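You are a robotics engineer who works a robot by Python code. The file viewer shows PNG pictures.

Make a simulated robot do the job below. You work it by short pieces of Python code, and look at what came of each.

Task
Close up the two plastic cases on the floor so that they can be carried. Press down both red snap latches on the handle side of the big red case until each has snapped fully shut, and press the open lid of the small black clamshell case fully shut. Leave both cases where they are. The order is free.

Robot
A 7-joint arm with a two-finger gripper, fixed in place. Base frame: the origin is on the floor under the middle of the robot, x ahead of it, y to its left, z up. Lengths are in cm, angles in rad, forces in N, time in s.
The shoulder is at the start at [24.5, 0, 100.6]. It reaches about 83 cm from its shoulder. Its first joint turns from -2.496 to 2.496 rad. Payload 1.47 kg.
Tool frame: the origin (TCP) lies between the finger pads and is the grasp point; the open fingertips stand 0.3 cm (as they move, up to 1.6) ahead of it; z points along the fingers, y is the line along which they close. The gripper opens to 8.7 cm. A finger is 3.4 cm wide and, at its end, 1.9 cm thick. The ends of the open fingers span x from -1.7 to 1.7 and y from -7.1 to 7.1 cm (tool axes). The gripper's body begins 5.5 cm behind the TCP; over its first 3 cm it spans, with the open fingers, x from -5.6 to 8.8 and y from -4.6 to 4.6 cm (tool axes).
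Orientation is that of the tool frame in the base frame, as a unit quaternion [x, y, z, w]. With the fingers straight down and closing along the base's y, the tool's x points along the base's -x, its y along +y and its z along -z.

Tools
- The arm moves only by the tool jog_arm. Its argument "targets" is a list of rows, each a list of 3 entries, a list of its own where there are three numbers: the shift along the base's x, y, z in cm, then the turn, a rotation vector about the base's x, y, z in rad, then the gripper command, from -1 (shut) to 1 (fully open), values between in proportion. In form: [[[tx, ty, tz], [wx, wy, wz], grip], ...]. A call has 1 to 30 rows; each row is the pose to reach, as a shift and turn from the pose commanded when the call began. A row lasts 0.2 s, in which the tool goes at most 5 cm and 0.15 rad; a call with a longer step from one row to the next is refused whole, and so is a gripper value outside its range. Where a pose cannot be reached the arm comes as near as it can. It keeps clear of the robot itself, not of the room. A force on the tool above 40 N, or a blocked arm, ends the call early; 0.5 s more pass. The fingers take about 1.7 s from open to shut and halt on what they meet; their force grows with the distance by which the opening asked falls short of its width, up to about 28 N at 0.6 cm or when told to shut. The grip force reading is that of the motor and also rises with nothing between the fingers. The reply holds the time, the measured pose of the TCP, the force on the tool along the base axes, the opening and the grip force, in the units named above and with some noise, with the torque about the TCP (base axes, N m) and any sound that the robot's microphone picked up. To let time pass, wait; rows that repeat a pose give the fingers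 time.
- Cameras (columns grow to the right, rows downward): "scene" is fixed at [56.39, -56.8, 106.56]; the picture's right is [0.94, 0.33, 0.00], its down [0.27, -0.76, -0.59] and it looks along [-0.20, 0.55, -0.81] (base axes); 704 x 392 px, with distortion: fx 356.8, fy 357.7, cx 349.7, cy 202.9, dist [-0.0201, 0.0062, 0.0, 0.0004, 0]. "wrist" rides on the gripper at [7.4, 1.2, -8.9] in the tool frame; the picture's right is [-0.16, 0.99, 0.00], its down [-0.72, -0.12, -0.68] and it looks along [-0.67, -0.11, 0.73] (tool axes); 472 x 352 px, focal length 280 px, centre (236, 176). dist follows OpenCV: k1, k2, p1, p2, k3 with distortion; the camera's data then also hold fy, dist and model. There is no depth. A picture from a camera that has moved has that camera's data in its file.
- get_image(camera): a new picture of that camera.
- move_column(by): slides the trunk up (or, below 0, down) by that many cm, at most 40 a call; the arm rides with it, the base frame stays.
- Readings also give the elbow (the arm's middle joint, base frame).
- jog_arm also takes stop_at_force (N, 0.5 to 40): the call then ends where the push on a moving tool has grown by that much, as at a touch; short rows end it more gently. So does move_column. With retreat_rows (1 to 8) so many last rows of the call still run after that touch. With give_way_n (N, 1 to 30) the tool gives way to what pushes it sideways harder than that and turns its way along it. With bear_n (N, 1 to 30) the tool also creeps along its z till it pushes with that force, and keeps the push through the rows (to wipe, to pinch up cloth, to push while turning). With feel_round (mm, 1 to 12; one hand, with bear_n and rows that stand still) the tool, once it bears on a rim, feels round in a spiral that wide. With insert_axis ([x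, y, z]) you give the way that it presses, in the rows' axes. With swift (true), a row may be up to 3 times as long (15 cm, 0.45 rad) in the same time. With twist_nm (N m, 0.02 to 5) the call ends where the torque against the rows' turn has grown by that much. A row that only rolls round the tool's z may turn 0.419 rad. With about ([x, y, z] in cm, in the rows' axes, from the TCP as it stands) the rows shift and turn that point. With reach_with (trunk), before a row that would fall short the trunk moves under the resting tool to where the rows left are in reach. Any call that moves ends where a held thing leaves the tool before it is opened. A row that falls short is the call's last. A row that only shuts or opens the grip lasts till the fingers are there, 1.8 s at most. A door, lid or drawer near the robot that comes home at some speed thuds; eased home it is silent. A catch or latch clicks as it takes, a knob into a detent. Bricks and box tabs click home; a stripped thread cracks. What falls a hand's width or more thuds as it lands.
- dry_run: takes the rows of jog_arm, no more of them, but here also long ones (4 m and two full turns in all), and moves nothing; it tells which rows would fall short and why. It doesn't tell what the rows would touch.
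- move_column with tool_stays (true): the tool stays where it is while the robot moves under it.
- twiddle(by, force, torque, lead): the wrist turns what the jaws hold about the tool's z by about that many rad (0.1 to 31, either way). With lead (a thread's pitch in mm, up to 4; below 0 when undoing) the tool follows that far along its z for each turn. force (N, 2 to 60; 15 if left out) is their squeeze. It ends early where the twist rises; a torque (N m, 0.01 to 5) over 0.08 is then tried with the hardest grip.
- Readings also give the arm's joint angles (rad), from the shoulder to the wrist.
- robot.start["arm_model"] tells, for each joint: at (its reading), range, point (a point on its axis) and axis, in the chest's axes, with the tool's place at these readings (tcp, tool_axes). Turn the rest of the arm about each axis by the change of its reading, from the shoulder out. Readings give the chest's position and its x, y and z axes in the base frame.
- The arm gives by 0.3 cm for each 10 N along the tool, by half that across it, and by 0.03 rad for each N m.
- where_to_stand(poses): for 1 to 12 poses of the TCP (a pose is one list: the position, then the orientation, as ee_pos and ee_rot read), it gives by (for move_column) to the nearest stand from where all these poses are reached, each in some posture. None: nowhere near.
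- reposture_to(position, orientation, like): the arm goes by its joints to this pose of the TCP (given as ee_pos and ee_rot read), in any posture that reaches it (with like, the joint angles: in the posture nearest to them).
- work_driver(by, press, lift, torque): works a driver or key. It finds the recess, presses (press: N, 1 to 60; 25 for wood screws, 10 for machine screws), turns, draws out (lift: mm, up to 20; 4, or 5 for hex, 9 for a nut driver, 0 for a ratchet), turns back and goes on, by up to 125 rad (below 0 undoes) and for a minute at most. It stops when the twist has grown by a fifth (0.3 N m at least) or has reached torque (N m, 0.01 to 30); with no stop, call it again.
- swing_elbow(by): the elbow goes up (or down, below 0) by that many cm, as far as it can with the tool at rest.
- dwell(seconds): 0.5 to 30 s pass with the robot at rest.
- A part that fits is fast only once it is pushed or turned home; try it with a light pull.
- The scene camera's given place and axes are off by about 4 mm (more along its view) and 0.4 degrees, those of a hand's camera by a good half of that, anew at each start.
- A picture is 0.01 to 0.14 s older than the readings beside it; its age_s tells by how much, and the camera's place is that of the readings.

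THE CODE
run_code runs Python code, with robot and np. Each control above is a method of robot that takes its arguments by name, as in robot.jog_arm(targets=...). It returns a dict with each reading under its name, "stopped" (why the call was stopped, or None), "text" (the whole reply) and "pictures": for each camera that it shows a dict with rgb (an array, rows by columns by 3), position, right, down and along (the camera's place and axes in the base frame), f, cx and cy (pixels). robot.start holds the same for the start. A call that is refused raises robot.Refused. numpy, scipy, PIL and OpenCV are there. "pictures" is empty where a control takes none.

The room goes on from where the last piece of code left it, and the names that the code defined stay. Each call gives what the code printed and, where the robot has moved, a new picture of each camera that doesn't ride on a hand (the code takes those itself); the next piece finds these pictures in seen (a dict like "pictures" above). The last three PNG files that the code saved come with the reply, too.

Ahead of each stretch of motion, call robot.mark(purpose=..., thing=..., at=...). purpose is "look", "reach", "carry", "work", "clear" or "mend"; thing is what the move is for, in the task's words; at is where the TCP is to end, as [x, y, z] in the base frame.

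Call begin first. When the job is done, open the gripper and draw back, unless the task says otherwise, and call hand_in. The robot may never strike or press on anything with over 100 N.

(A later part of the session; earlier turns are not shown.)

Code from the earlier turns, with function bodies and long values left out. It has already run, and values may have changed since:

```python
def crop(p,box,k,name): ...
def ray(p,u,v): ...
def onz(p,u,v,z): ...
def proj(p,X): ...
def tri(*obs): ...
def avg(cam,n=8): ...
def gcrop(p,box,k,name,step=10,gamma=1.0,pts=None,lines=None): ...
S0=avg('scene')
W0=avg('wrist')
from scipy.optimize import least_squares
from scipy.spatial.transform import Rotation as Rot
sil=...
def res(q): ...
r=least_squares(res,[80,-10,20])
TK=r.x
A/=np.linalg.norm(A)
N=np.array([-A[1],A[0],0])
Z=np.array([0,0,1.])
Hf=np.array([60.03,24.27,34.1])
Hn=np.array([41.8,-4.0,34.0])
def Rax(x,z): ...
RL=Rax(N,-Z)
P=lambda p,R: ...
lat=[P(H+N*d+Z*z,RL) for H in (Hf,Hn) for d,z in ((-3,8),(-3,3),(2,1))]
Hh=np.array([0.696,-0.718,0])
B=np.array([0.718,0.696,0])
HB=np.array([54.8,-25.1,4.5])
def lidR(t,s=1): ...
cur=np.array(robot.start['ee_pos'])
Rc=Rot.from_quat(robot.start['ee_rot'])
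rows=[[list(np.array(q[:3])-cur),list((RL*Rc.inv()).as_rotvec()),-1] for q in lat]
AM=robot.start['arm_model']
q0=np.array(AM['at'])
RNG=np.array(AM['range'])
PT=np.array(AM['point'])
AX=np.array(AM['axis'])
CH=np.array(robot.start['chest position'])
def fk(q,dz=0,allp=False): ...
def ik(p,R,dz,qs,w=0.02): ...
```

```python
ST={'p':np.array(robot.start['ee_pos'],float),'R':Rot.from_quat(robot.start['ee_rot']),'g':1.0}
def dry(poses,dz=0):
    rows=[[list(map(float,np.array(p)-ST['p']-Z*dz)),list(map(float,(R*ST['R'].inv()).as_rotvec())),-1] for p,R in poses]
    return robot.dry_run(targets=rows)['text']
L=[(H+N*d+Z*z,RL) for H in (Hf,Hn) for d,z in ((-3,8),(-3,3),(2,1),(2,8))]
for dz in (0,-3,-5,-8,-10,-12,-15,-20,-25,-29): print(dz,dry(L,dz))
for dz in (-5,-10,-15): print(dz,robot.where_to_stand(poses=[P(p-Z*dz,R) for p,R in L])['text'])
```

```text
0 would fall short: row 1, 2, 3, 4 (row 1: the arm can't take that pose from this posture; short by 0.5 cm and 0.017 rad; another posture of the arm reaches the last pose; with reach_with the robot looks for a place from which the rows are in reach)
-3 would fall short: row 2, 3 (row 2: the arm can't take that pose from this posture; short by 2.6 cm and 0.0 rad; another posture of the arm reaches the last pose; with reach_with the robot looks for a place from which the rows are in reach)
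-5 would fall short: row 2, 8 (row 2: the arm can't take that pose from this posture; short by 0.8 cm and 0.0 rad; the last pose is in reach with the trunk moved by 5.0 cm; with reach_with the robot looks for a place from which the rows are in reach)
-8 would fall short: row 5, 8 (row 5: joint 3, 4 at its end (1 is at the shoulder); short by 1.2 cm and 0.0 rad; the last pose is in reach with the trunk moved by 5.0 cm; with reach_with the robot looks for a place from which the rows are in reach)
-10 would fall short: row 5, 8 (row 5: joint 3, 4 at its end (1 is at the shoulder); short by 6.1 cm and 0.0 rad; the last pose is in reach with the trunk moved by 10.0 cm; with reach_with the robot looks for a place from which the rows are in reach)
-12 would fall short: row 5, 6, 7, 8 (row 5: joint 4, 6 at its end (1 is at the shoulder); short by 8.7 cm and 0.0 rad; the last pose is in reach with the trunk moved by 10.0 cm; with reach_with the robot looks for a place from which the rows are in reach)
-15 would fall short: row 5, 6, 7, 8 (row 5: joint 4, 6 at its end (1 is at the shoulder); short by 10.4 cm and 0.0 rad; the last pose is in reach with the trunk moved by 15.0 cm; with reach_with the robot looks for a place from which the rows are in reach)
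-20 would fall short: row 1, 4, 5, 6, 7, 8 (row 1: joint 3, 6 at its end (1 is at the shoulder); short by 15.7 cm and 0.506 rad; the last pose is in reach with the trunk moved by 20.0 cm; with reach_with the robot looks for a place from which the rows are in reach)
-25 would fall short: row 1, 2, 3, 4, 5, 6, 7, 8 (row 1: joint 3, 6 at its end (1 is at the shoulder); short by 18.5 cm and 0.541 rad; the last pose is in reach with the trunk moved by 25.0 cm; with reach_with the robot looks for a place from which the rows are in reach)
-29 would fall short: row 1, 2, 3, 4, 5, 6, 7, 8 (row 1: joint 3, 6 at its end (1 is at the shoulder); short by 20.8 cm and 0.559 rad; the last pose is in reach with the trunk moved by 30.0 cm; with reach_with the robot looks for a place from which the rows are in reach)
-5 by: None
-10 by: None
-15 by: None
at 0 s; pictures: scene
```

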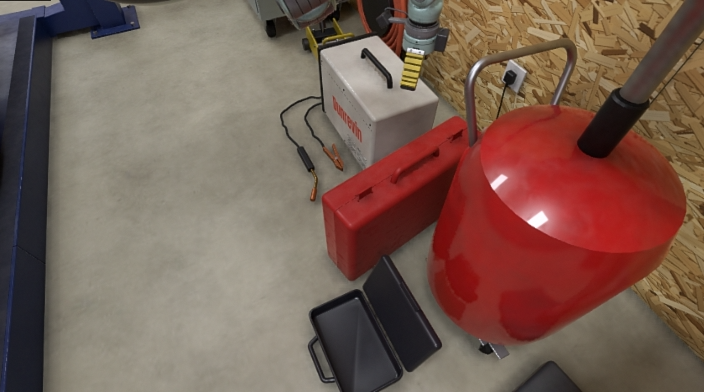

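```python
for s in (1,-1):
  for h in (0,-8):
    for th,t in ((110,0),(110,20),(90,10),(60,0),(60,30),(30,0),(30,20),(30,45),(15,30),(0,0),(0,-15),(0,20)):
        p=HB+h*Hh+17*(-B*np.cos(np.radians(th))+Z*np.sin(np.radians(th)))+Z*(3 if th==0 else 0)
        print(s,h,th,t,p.round(1),[robot.where_to_stand(poses=[P(p+Z*d,lidR(np.radians(t),s))])['text'] for d in (25,29)])
```

```text
1 0 110 0 [ 59.  -21.1  20.5] ['by: -10.0', 'by: 0.0']
1 0 110 20 [ 59.  -21.1  20.5] ['by: -10.0', 'by: 0.0']
1 0 90 10 [ 54.8 -25.1  21.5] ['by: -10.0', 'by: 0.0']
1 0 60 0 [ 48.7 -31.   19.2] ['by: -10.0', 'by: 0.0']
1 0 60 30 [ 48.7 -31.   19.2] ['by: -10.0', 'by: -10.0']
1 0 30 0 [ 44.2 -35.3  13. ] ['by: -20.0', 'by: -10.0']
1 0 30 20 [ 44.2 -35.3  13. ] ['by: -20.0', 'by: -10.0']
1 0 30 45 [ 44.2 -35.3  13. ] ['by: -20.0', 'by: -20.0']
1 0 15 30 [ 43.  -36.5   8.9] ['by: -20.0', 'by: -20.0']
1 0 0 0 [ 42.6 -36.9   7.5] ['by: -20.0', 'by: -20.0']
1 0 0 -15 [ 42.6 -36.9   7.5] ['by: -20.0', 'by: -20.0']
1 0 0 20 [ 42.6 -36.9   7.5] ['by: -20.0', 'by: -20.0']
1 -8 110 0 [ 53.4 -15.3  20.5] ['by: 0.0', 'by: 0.0']
1 -8 110 20 [ 53.4 -15.3  20.5] ['by: 0.0', 'by: 0.0']
1 -8 90 10 [ 49.2 -19.4  21.5] ['by: 0.0', 'by: 0.0']
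1 -8 60 0 [ 43.1 -25.3  19.2] ['by: 0.0', 'by: 0.0']
1 -8 60 30 [ 43.1 -25.3  19.2] ['by: -10.0', 'by: 0.0']
1 -8 30 0 [ 38.7 -29.6  13. ] ['by: -10.0', 'by: 0.0']
1 -8 30 20 [ 38.7 -29.6  13. ] ['by: -10.0', 'by: -10.0']
1 -8 30 45 [ 38.7 -29.6  13. ] ['by: -20.0', 'by: -10.0']
1 -8 15 30 [ 37.4 -30.8   8.9] ['by: -20.0', 'by: -10.0']
1 -8 0 0 [ 37.  -31.2   7.5] ['by: -10.0', 'by: -10.0']
1 -8 0 -15 [ 37.  -31.2   7.5] ['by: -10.0', 'by: -10.0']
1 -8 0 20 [ 37.  -31.2   7.5] ['by: -20.0', 'by: -10.0']
-1 0 110 0 [ 59.  -21.1  20.5] ['by: -10.0', 'by: 0.0']
-1 0 110 20 [ 59.  -21.1  20.5] ['by: -10.0', 'by: 0.0']
-1 0 90 10 [ 54.8 -25.1  21.5] ['by: -10.0', 'by: 0.0']
-1 0 60 0 [ 48.7 -31.   19.2] ['by: -10.0', 'by: 0.0']
-1 0 60 30 [ 48.7 -31.   19.2] ['by: -10.0', 'by: -10.0']
-1 0 30 0 [ 44.2 -35.3  13. ] ['by: -20.0', 'by: -10.0']
-1 0 30 20 [ 44.2 -35.3  13. ] ['by: -20.0', 'by: -10.0']
-1 0 30 45 [ 44.2 -35.3  13. ] ['by: -20.0', 'by: -20.0']
-1 0 15 30 [ 43.  -36.5   8.9] ['by: -20.0', 'by: -20.0']
-1 0 0 0 [ 42.6 -36.9   7.5] ['by: -20.0', 'by: -20.0']
-1 0 0 -15 [ 42.6 -36.9   7.5] ['by: -20.0', 'by: -20.0']
-1 0 0 20 [ 42.6 -36.9   7.5] ['by: -20.0', 'by: -20.0']
-1 -8 110 0 [ 53.4 -15.3  20.5] ['by: 0.0', 'by: 0.0']
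-1 -8 110 20 [ 53.4 -15.3  20.5] ['by: 0.0', 'by: 0.0']
-1 -8 90 10 [ 49.2 -19.4  21.5] ['by: 0.0', 'by: 0.0']
-1 -8 60 0 [ 43.1 -25.3  19.2] ['by: 0.0', 'by: 0.0']
-1 -8 60 30 [ 43.1 -25.3  19.2] ['by: -10.0', 'by: 0.0']
-1 -8 30 0 [ 38.7 -29.6  13. ] ['by: -10.0', 'by: 0.0']
-1 -8 30 20 [ 38.7 -29.6  13. ] ['by: -10.0', 'by: -10.0']
-1 -8 30 45 [ 38.7 -29.6  13. ] ['by: -20.0', 'by: -10.0']
-1 -8 15 30 [ 37.4 -30.8   8.9] ['by: -20.0', 'by: -10.0']
-1 -8 0 0 [ 37.  -31.2   7.5] ['by: -10.0', 'by: -10.0']
-1 -8 0 -15 [ 37.  -31.2   7.5] ['by: -10.0', 'by: -10.0']
-1 -8 0 20 [ 37.  -31.2   7.5] ['by: -20.0', 'by: -10.0']
at 0 s; pictures: scene
```

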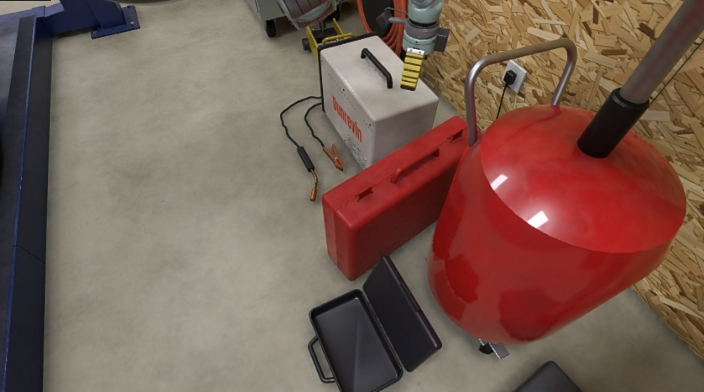

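```python
def ok(poses,dz=0): return not dry(poses,dz).startswith('would')
print(dry([(ST['p']-Z*5,ST['R'])]))
u=np.array([np.cos(.6),np.sin(.6),0]);SH=np.array([24.5,0,0])
for tilt in (0,10,20,30):
  Rt=Rax([-1,0,0],-Z*np.cos(np.radians(tilt))+u*np.sin(np.radians(tilt)))
  out=[]
  for r in (16,20,25,30,33,36,39,42,45):
    pre=[(SH+u*32+Z*46,Rt),(SH+u*r+Z*(42 if r<28 else 46),Rt)]
    lo,hi=10,46
    for i in range(7):
        m=(lo+hi)/2
        if ok(pre+[(SH+u*r+Z*m,Rt)]): hi=m
        else: lo=m
    zmin=hi
    lo,hi=42,80
    for i in range(6):
        m=(lo+hi)/2
        if ok(pre+[(SH+u*r+Z*m,Rt)]): lo=m
        else: hi=m
    out.append((r,round(zmin,1),round(lo,1)))
  print(tilt,out)
```

```text
every row is in reach
0 [(16, 19.8, 45.0), (20, 21.2, 49.1), (25, 23.8, 61.6), (30, 26.9, 58.6), (33, 29.1, 58.0), (36, 31.9, 58.0), (39, 34.8, 58.6), (42, 39.0, 60.4), (45, 43.8, 78.2)]
10 [(16, 46, 42), (20, 20.4, 45.6), (25, 22.1, 50.9), (30, 24.6, 65.8), (33, 26.6, 64.0), (36, 28.8, 63.4), (39, 31.4, 63.4), (42, 34.5, 64.0), (45, 38.1, 65.8)]
20 [(16, 46, 42), (20, 46, 42), (25, 21.8, 47.9), (30, 23.8, 54.5), (33, 25.5, 62.8), (36, 27.2, 69.9), (39, 29.4, 69.3), (42, 31.9, 69.3), (45, 35.0, 69.9)]
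30 [(16, 46, 42), (20, 46, 42), (25, 46, 42), (30, 24.1, 51.5), (33, 25.2, 55.1), (36, 26.9, 61.6), (39, 28.6, 75.8), (42, 30.8, 75.2), (45, 33.3, 75.2)]
at 0 s; pictures: scene
```

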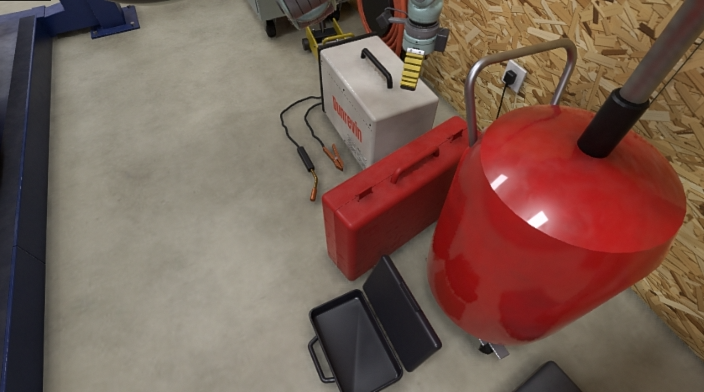

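```python
from scipy.spatial.transform import Slerp
from scipy.interpolate import PchipInterpolator
LOG=[]
def show(r):
    LOG.append(r)
    print(' | '.join(l for l in r['text'].split('\n') if not l.startswith(('chest axes','chest pos'))))
def send(poses,quiet=False,**kw):
    rows=[[list(map(float,np.array(p)-ST['p'])),list(map(float,(R*ST['R'].inv()).as_rotvec())),float(g)] for p,R,g in poses]
    r=robot.jog_arm(targets=rows,**kw)
    if r['stopped']:
        ST['p']=np.array(r['ee_pos'],float);ST['R']=Rot.from_quat(r['ee_rot']);print('STOPPED',r['stopped'])
    else: ST['p']=np.array(poses[-1][0],float);ST['R']=poses[-1][1]
    ST['g']=poses[-1][2]
    show(r);return r
def path(wps,g=None,step=3.0,rstep=0.1,n=None,ease=True):
    ps=np.array([ST['p']]+[np.array(w[0],float) for w in wps]);Rs=[ST['R']]+[w[1] for w in wps]
    c=[max(np.linalg.norm(ps[i+1]-ps[i])/step,(Rs[i+1]*Rs[i].inv()).magnitude()/rstep,1e-3) for i in range(len(wps))]
    s=np.r_[0,np.cumsum(c)];n=n or int(np.ceil(s[-1]))+1
    t=np.arange(1,n+1)/n
    if ease: t=0.5*t+0.5*(3*t*t-2*t**3)
    t=np.minimum(t*s[-1],s[-1])
    pp=PchipInterpolator(s,ps)(t);RR=Slerp(s,Rot.concatenate(Rs))(t)
    return [(pp[i],RR[i],ST['g'] if g is None else g) for i in range(n)]
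def column(by,**kw):
    r=robot.move_column(by=by,**kw);show(r)
    if r['stopped']: ST['p']=np.array(r['ee_pos'],float);ST['R']=Rot.from_quat(r['ee_rot'])
    elif not kw.get('tool_stays'): ST['p']=ST['p']+Z*by
    return r
hov=Hf-3.0*N+6.2*Z
print(dry([(hov,RL),(Hf-3*N+3*Z,RL),(Hf+2*N+3*Z,RL),(Hf+2*N+0.5*Z,RL)],-10))
robot.mark(purpose='reach',thing='far red snap latch of the big red case',at=list(map(float,hov)))
column(-10)
pl=path([(hov,RL)],g=-1,n=9)
t=dry([(p,R) for p,R,g in pl]);print(t)
if t.startswith('every'):
    send(pl)
W1=avg('wrist');S1=avg('scene')
gcrop(W1,(0,0,472,352),2,'a.png',step=20,gamma=.8)
gcrop(S1,(400,60,510,170),9,'b.png')
```

```text
every row is in reach
t: 2.5 | ee_pos: [46.76, 15.24, 48.23] | ee_rot: [0.0, 1.0, -0.001, -0.001] | wrist_force: [0.5, 0.0, -0.2] | ft_torque: [-0.02, -0.03, -0.03] | finger_gap: 8.69 | grip_force: 0.1 | joint angles: [-0.62, 0.126, -0.625, 0.592, -1.637, -0.686, -0.253] | elbow: [31.45, 19.43, 66.56] | trunk travel left (down, up): [-19.6, 104.4]
every row is in reach
t: 5.1 | ee_pos: [62.46, 22.54, 40.48] | ee_rot: [0.286, 0.958, 0.001, 0.002] | wrist_force: [-0.2, 0.2, 0.7] | ft_torque: [-0.04, -0.01, 0.0] | finger_gap: 0.0 | grip_force: 17.2 | joint angles: [0.079, 0.311, -0.415, 0.138, -0.459, -0.548, 1.183] | elbow: [49.21, 13.46, 64.22] | joints allow a turn about the tool's z of: [1.92, -4.363] | trunk travel left (down, up): [-19.6, 104.4]
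at 5 s; pictures: scene, a.png, b.png
```

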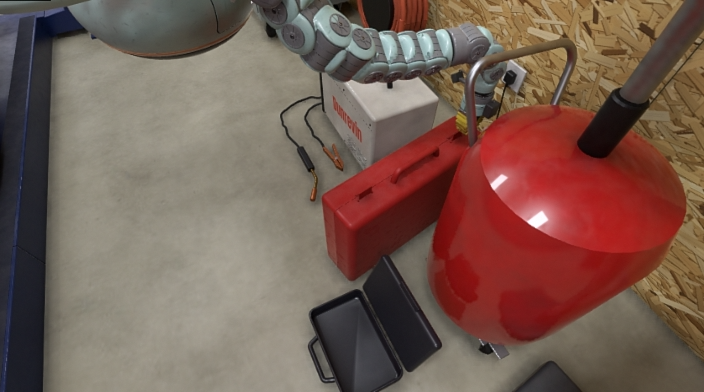

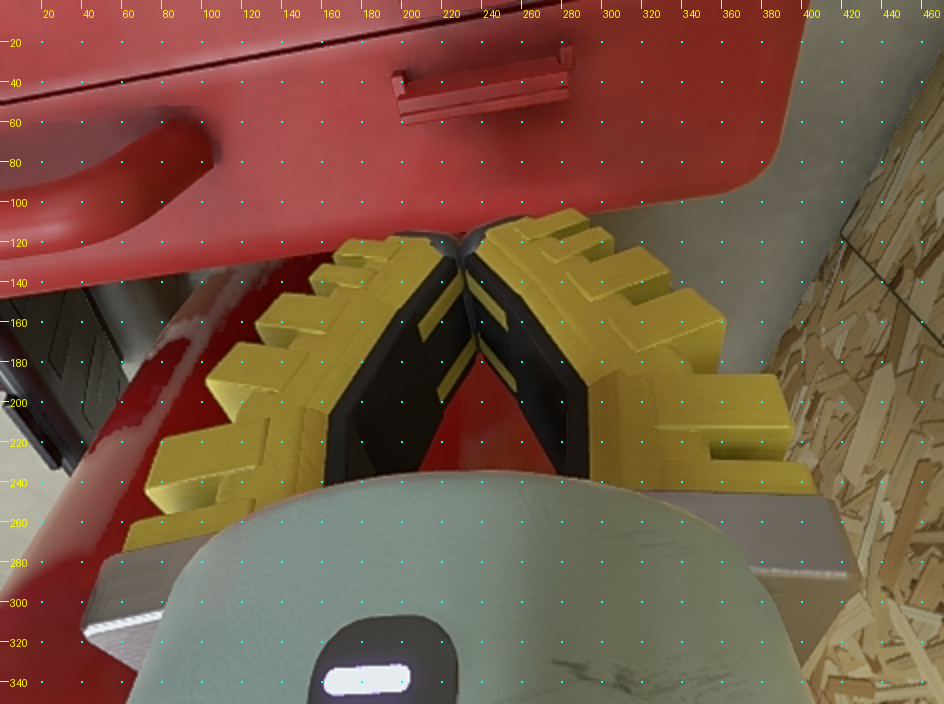

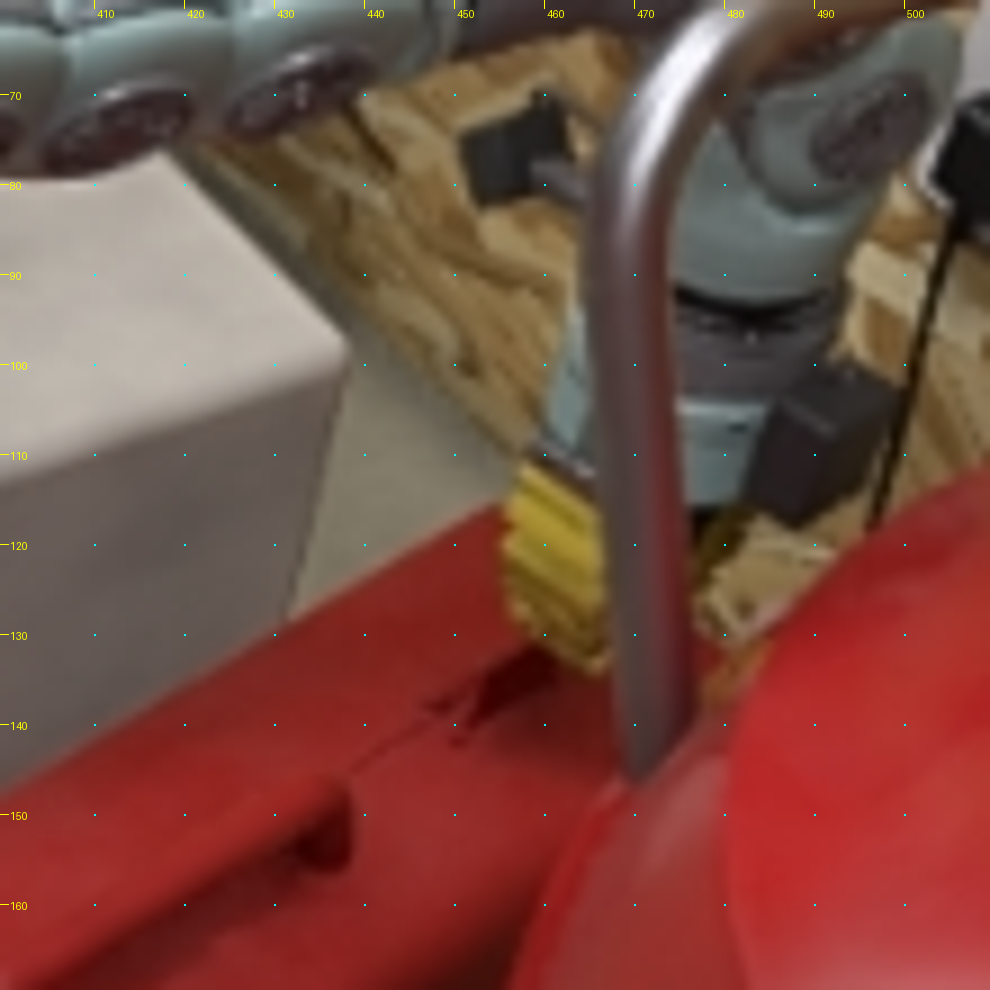

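```python
gcrop(W1,(160,0,310,140),7,'a.png',gamma=.8,pts=[Hf+A*2.2,Hf-A*2.2,Hf+A*2.05+Z*2.6,Hf-A*2.05+Z*2.6])
def loc(X,H=Hf): X=np.array(X)-H; return np.round([X@A,X@N,X[2]+H[2]],2)
for n,o in dict(postnear=[(S0,450,141.5),(W0,304.5,106),(W1,199,41)],postfar=[(S0,460.5,135.5),(W0,332.5,119),(W1,283,27)],
   tipnear=[(S0,452.3,134.5),(W0,308.5,119),(W1,200,61.5)],tipfar=[(S0,462.3,128.7),(W0,334,129),(W1,283.5,48)]).items():
    X,e=tri(*o);print(n,loc(X),e)
r=LOG[-1];Rm=Rot.from_quat(r['ee_rot'])
o,d=ray(W1,231,117);o=Rm.inv().apply(o-r['ee_pos']);d=Rm.inv().apply(d)
for x in (1.7,1.3,1,0.5): print(o+d*(x-o[0])/d[0])
```

```text
postnear [-1.840e+00 -3.000e-02  3.381e+01] [0.24, 0.24, 0.29]
postfar [ 2.6  -0.09 33.82] [0.25, 0.16, 0.25]
tipnear [-1.67 -0.15 36.52] [0.39, 0.32, 0.39]
tipfar [ 2.2  -0.15 36.6 ] [0.22, 0.28, 0.32]
[1.7        0.12958923 0.49392112]
[1.3        0.05010184 1.17463058]
[ 1.         -0.00951371  1.68516268]
[ 0.5        -0.10887295  2.5360495 ]
at 5 s; pictures: a.png
```

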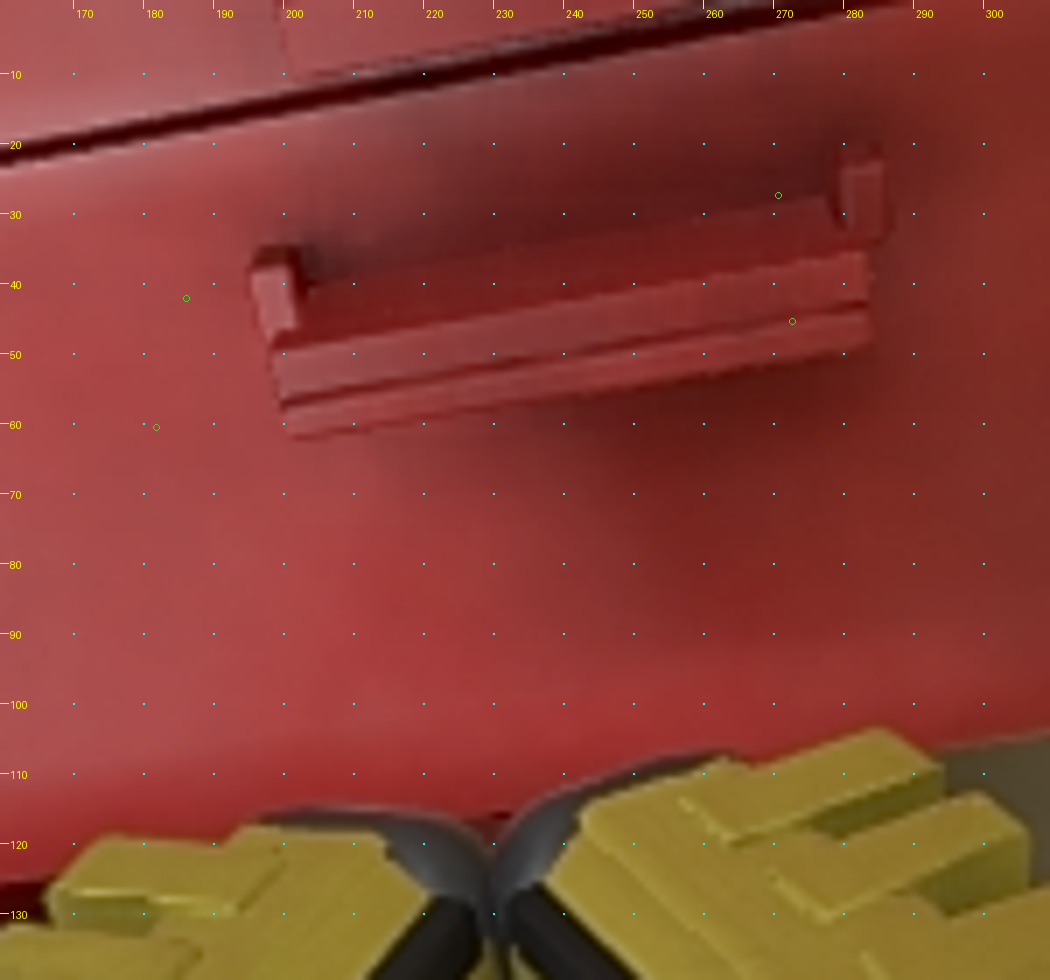

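```python
Hf2=Hf+0.6*A;Hf2[2]=0
pt=lambda H,d,z:H+N*d+Z*z
robot.mark(purpose='work',thing='far red snap latch of the big red case',at=list(map(float,pt(Hf2,1.8,35.8))))
pl=path([(pt(Hf2,-2.7,38.0),RL),(pt(Hf2,-1.6,37.0),RL),(pt(Hf2,0.5,36.9),RL),(pt(Hf2,1.7,36.9),RL)],step=0.6,ease=False)
r=send(pl,stop_at_force=5)
W2=avg('wrist');S2=avg('scene')
gcrop(W2,(0,0,472,352),2,'a.png',step=20,gamma=.8)
gcrop(S2,(420,100,490,170),12,'b.png')
```

```text
t: 8.3 | ee_pos: [58.88, 25.62, 36.86] | ee_rot: [0.286, 0.958, 0.0, 0.001] | wrist_force: [-0.4, 0.0, -1.0] | ft_torque: [0.0, 0.0, -0.01] | finger_gap: 0.0 | grip_force: 17.3 | joint angles: [0.014, 0.295, -0.417, 0.106, -0.49, -0.501, 1.309] | elbow: [47.12, 15.25, 62.56] | joints allow a turn about the tool's z of: [1.745, -4.363] | trunk travel left (down, up): [-19.6, 104.4]
at 8 s; pictures: scene, a.png, b.png
```

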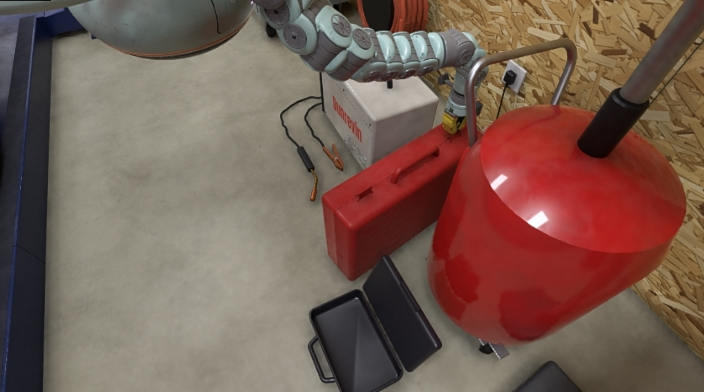

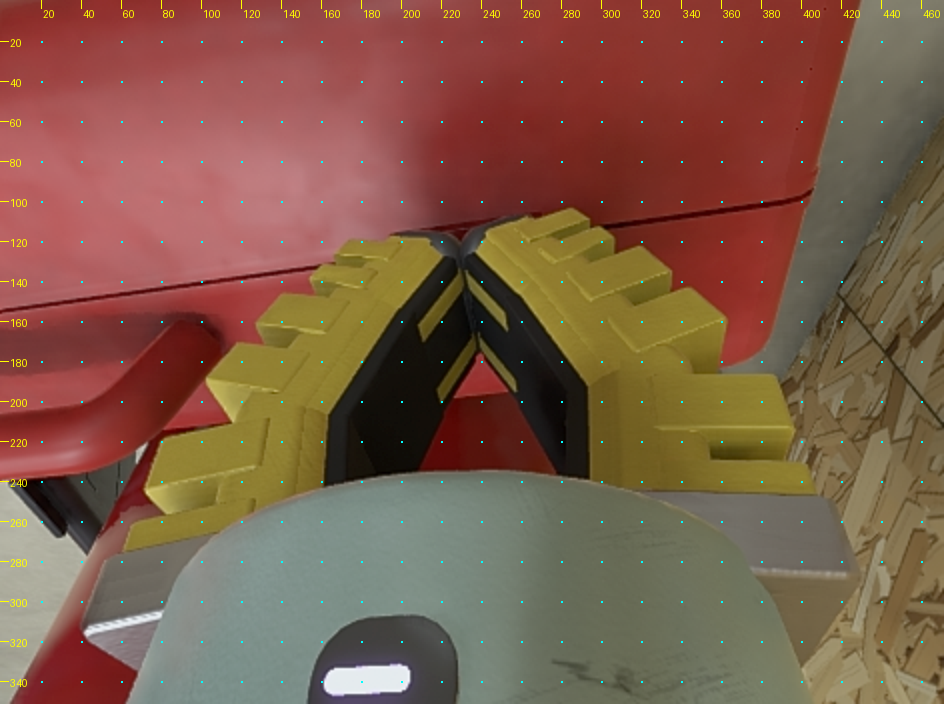

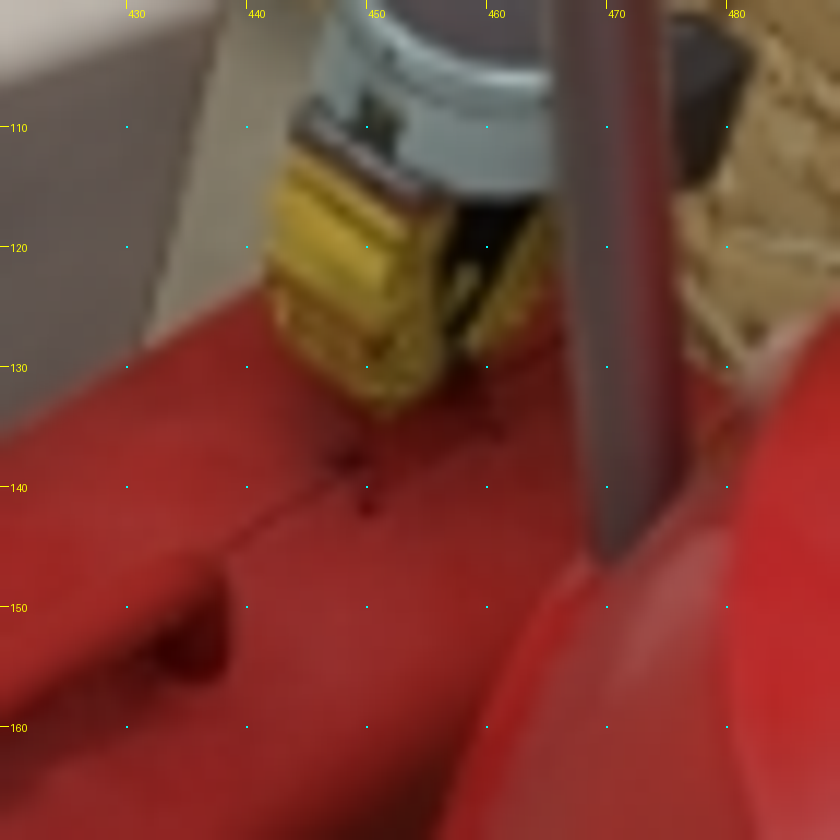

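```python
pl=path([(pt(Hf2,1.8,34.6),RL)],step=0.2,ease=False)
r=send(pl,stop_at_force=18)
W3=avg('wrist');S3=avg('scene')
gcrop(W3,(130,40,340,180),5,'a.png',step=20,gamma=.7)
gcrop(S3,(420,100,490,170),12,'b.png',gamma=.7)
```

```text
t: 11.2 | ee_pos: [58.88, 25.64, 34.87] | ee_rot: [0.285, 0.958, -0.001, 0.003] | wrist_force: [-3.8, -2.5, 9.2] | ft_torque: [-0.07, -0.02, -0.01] | finger_gap: 0.0 | grip_force: 22.5 | joint angles: [-0.054, 0.316, -0.363, 0.072, -0.41, -0.459, 1.34] | elbow: [47.82, 15.14, 61.95] | joints allow a turn about the tool's z of: [1.745, -4.363] | trunk travel left (down, up): [-19.6, 104.4] | heard: click
at 11 s; pictures: scene, a.png, b.png
```

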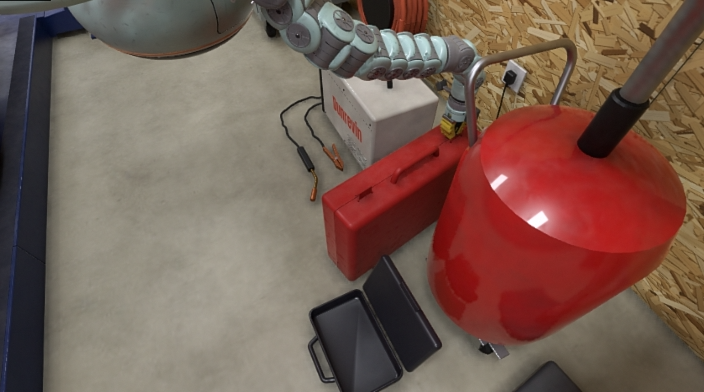

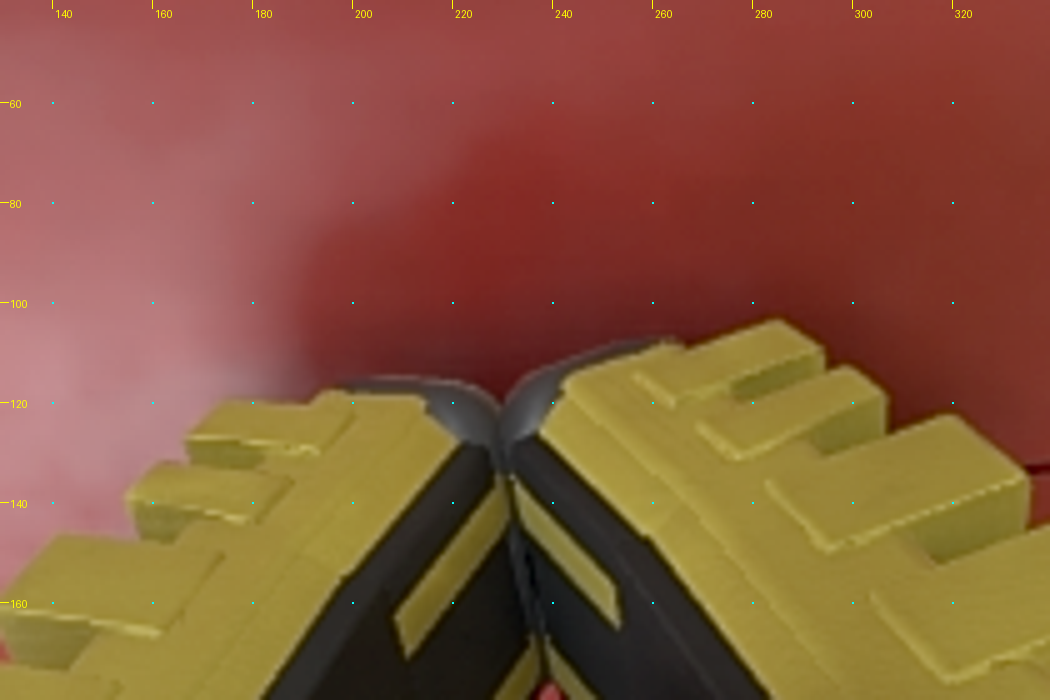

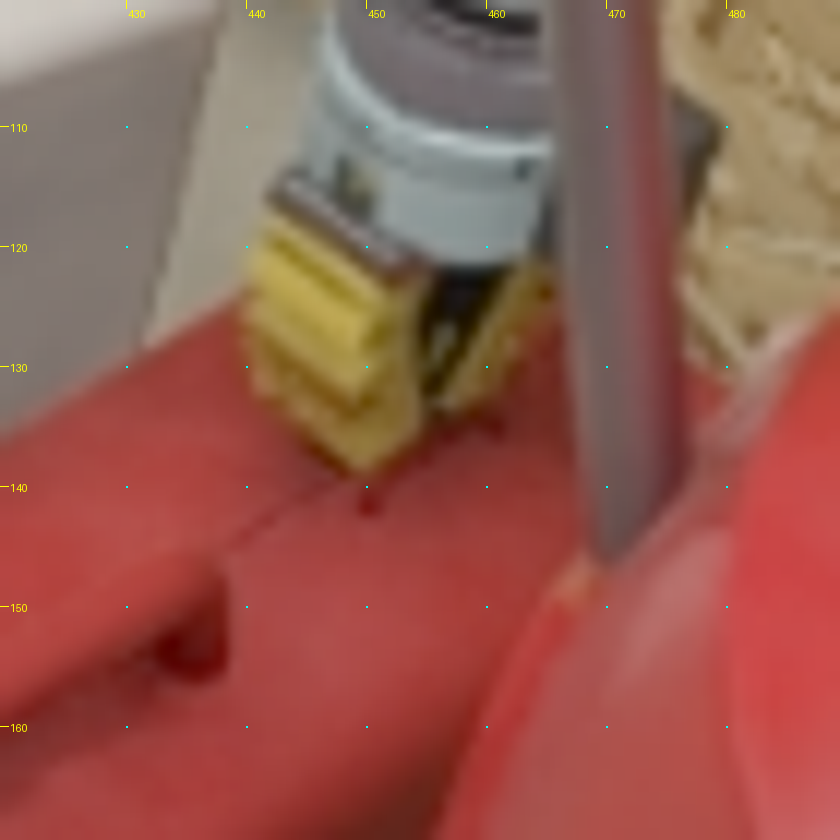

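```python
r=send(path([(pt(Hf2,1.8,34.2),RL)],n=2,ease=False),stop_at_force=15)
robot.mark(purpose='clear',thing='far red snap latch of the big red case',at=list(map(float,pt(Hf2,1.8,41.2))))
column(7)
W4=avg('wrist');S4=avg('scene')
gcrop(W4,(0,0,472,200),3,'a.png',step=20,gamma=.7)
gcrop(S4,(425,110,480,160),16,'b.png',gamma=.7)
```

```text
t: 11.8 | ee_pos: [58.96, 25.72, 34.99] | ee_rot: [0.285, 0.958, -0.001, 0.003] | wrist_force: [-7.1, -3.6, 20.0] | ft_torque: [-0.07, -0.09, 0.05] | finger_gap: 0.0 | grip_force: 22.6 | joint angles: [-0.065, 0.319, -0.358, 0.068, -0.4, -0.457, 1.344] | elbow: [47.62, 15.29, 62.14] | joints allow a turn about the tool's z of: [1.745, -4.363] | trunk travel left (down, up): [-19.6, 104.4]
t: 13.4 | ee_pos: [58.89, 25.55, 41.2] | ee_rot: [0.285, 0.958, 0.0, 0.001] | wrist_force: [0.6, -0.5, -0.3] | ft_torque: [0.05, -0.01, 0.01] | finger_gap: 0.0 | grip_force: 16.9 | joint angles: [-0.091, 0.326, -0.337, 0.054, -0.368, -0.44, 1.349] | elbow: [48.16, 15.19, 69.09] | trunk travel left (down, up): [-26.6, 97.4]
at 13 s; pictures: scene, a.png, b.png
```

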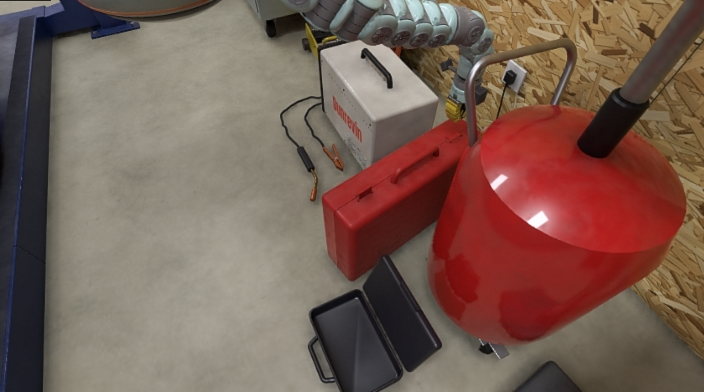

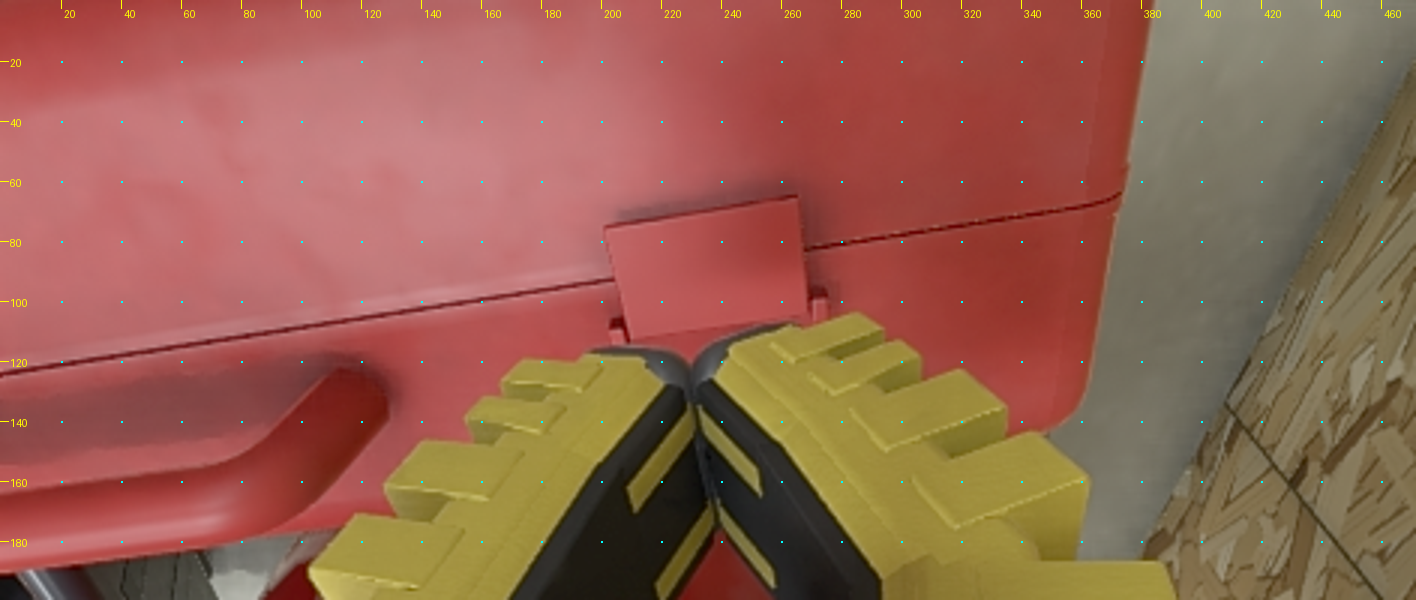

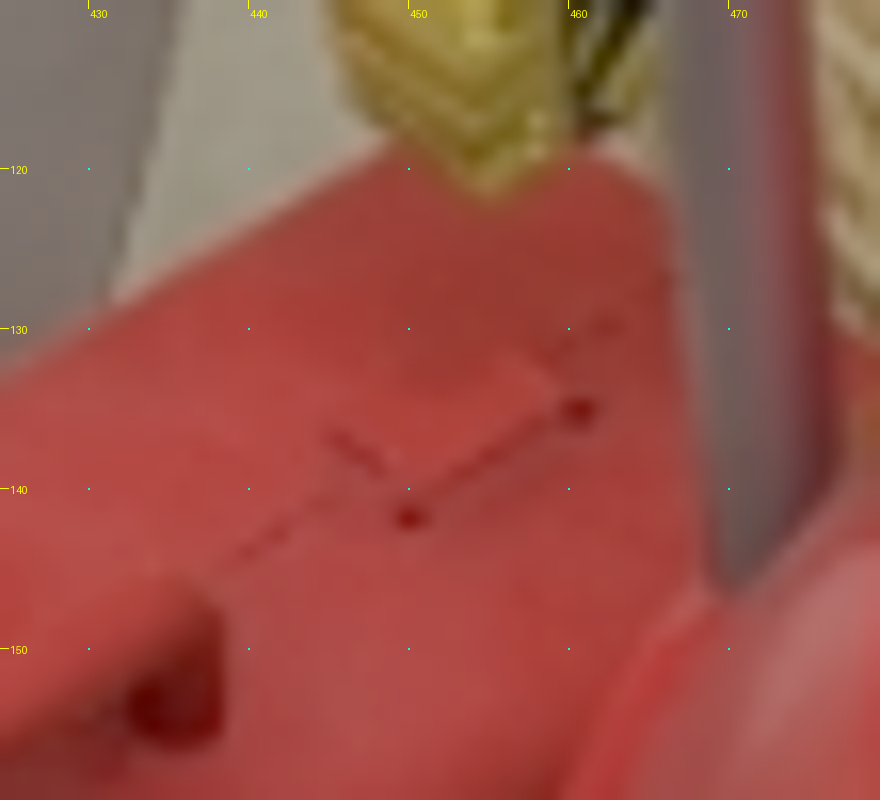

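```python
print('flap tip',[loc(tri((S4,*a),(W4,*b))[0]) for a,b in (((445,136),(201.5,75.5)),((449.8,140.3),(208.5,112)))])
Hn2=Hn.copy();Hn2[2]=0
hov=pt(Hn2,-3.0,38.6)
pl=path([(pt(Hn2,1.5,41.2)+A*16,RL),(pt(Hn2,-2,40.6)+A*4,RL),(hov,RL)],step=3.3)
t=dry([(p,R) for p,R,g in pl]+[(pt(Hn2,-2,36.3),RL),(pt(Hn2,1.8,36),RL),(pt(Hn2,1.8,34.2),RL),(pt(Hn2,1.8,39),RL)]);print(t)
if t.startswith('every'):
    robot.mark(purpose='reach',thing='near red snap latch of the big red case',at=list(map(float,hov)))
    send(pl)
W5=avg('wrist');S5=avg('scene')
gcrop(W5,(0,0,472,352),3,'a.png',step=20,gamma=.7,pts=[Hn+A*2.2,Hn-A*2.2,Hn+A*2.05+Z*2.6,Hn-A*2.05+Z*2.6])
gcrop(S5,(320,140,410,230),10,'b.png',gamma=.7)
```

```text
flap tip [array([-1.42,  2.59, 33.91]), array([-1.61,  0.34, 34.07])]
every row is in reach
t: 16.4 | ee_pos: [44.47, -5.84, 38.41] | ee_rot: [0.286, 0.958, 0.001, 0.002] | wrist_force: [0.0, -0.9, 0.4] | ft_torque: [-0.02, 0.02, 0.03] | finger_gap: 0.0 | grip_force: 17.8 | joint angles: [0.454, -0.086, -0.431, 0.536, -0.829, -0.565, -0.298] | elbow: [34.01, 6.62, 61.5] | joints allow a turn about the tool's z of: [3.491, -4.014] | trunk travel left (down, up): [-26.6, 97.4]
at 16 s; pictures: scene, a.png, b.png
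```

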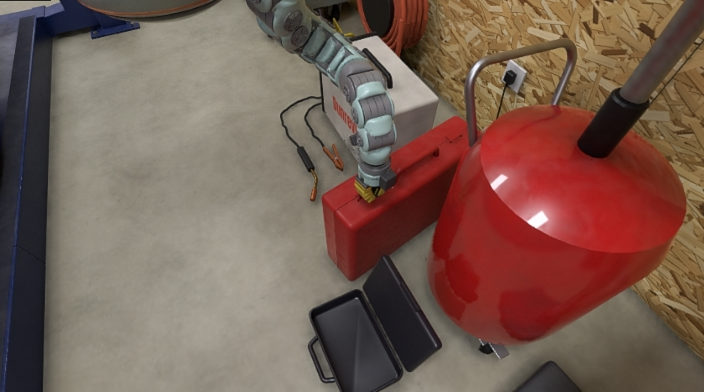

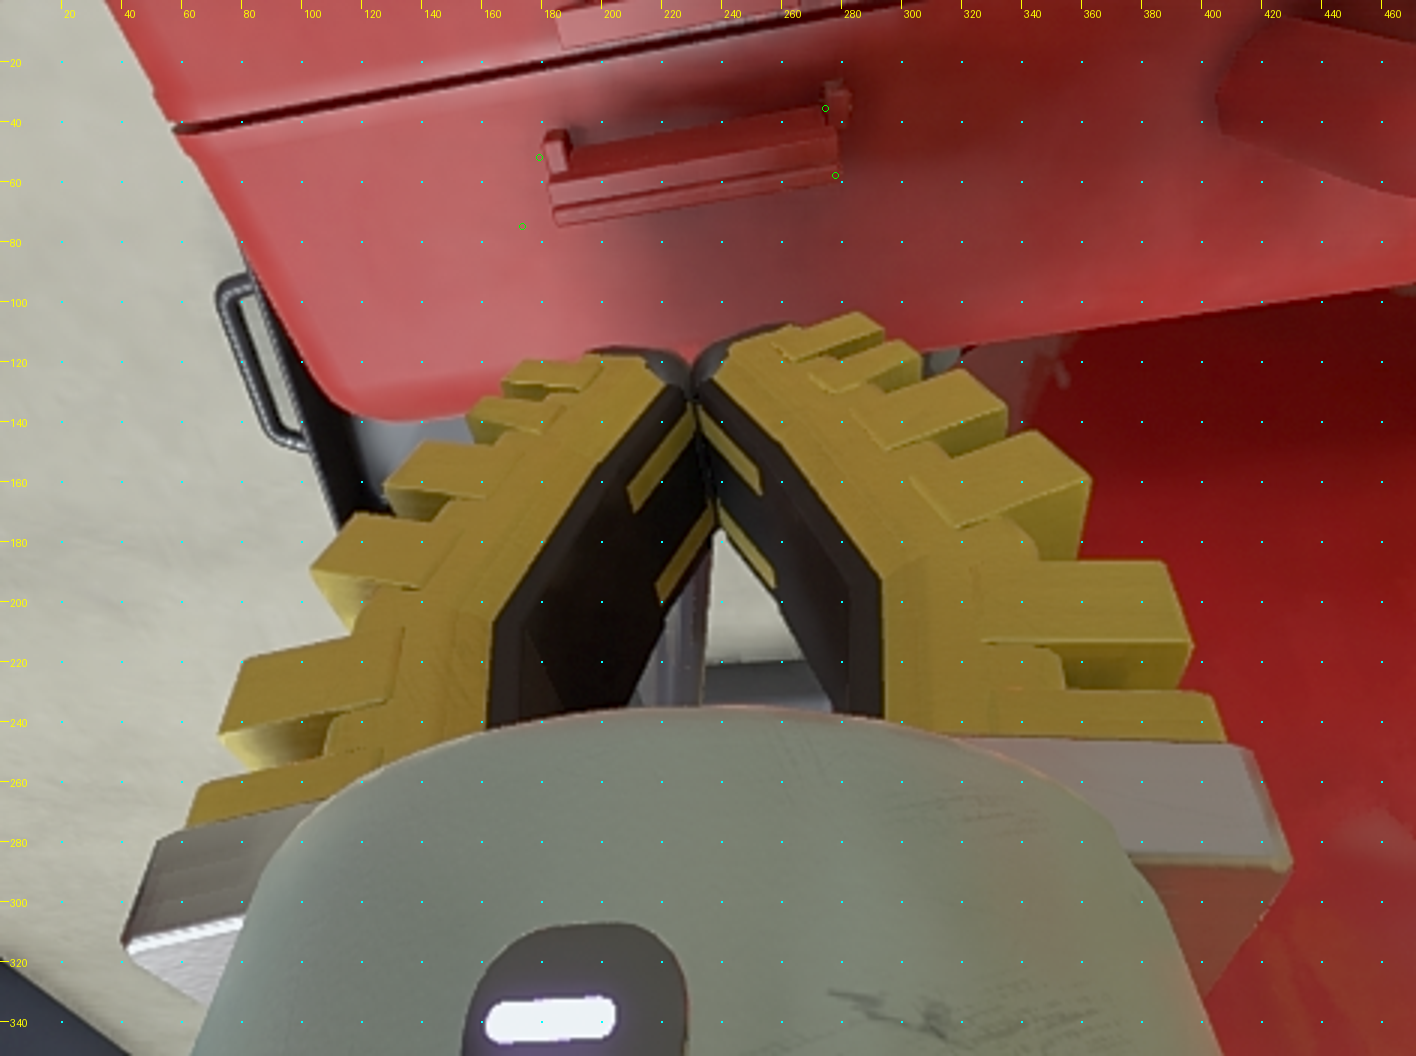

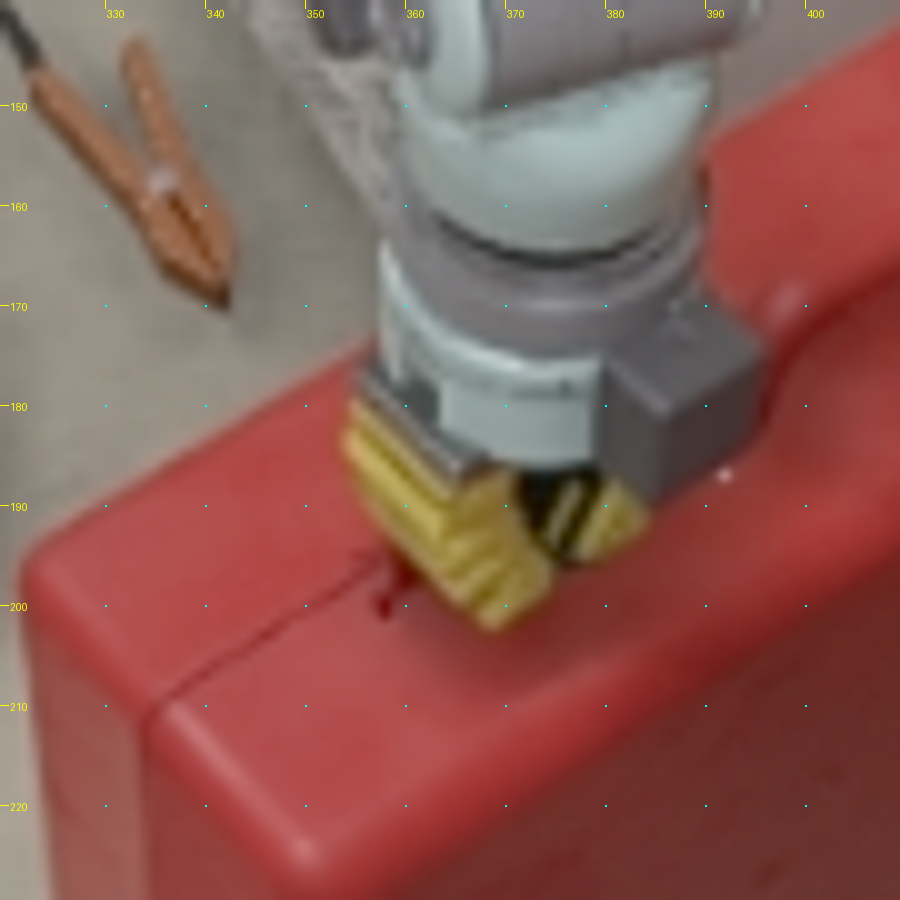

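```python
Hn2=Hn+0.25*A+0.05*N;Hn2[2]=0
robot.mark(purpose='work',thing='near red snap latch of the big red case',at=list(map(float,pt(Hn2,1.8,34.9))))
pl=path([(pt(Hn2,-2.2,37.0),RL),(pt(Hn2,-1.2,36.6),RL),(pt(Hn2,0.8,36.5),RL),(pt(Hn2,1.7,36.2),RL)],step=0.6,ease=False)
r=send(pl,stop_at_force=5)
if not r['stopped']:
    r=send(path([(pt(Hn2,1.8,34.2),RL)],step=0.25,ease=False),stop_at_force=24)
W6=avg('wrist');S6=avg('scene')
gcrop(W6,(0,0,472,352),2,'a.png',step=20,gamma=.7)
gcrop(S6,(320,140,410,230),10,'b.png',gamma=.7)
```

```text
t: 19.2 | ee_pos: [40.53, -2.82, 36.38] | ee_rot: [0.286, 0.958, 0.0, 0.001] | wrist_force: [0.0, -0.1, 0.1] | ft_torque: [0.01, -0.04, 0.02] | finger_gap: 0.0 | grip_force: 17.5 | joint angles: [0.394, -0.147, -0.466, 0.543, -0.812, -0.508, -0.29] | elbow: [30.4, 9.07, 61.35] | joints allow a turn about the tool's z of: [3.491, -4.189] | trunk travel left (down, up): [-26.6, 97.4]
t: 21.6 | ee_pos: [40.51, -2.83, 35.0] | ee_rot: [0.288, 0.958, -0.001, 0.002] | wrist_force: [-3.4, 1.1, 20.6] | ft_torque: [0.02, 0.03, 0.01] | finger_gap: 0.0 | grip_force: 22.2 | joint angles: [0.478, -0.148, -0.438, 0.52, -0.77, -0.49, -0.283] | elbow: [30.11, 8.73, 61.1] | joints allow a turn about the tool's z of: [3.491, -4.189] | trunk travel left (down, up): [-26.6, 97.4] | heard: click
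at 22 s; pictures: scene, a.png, b.png
```

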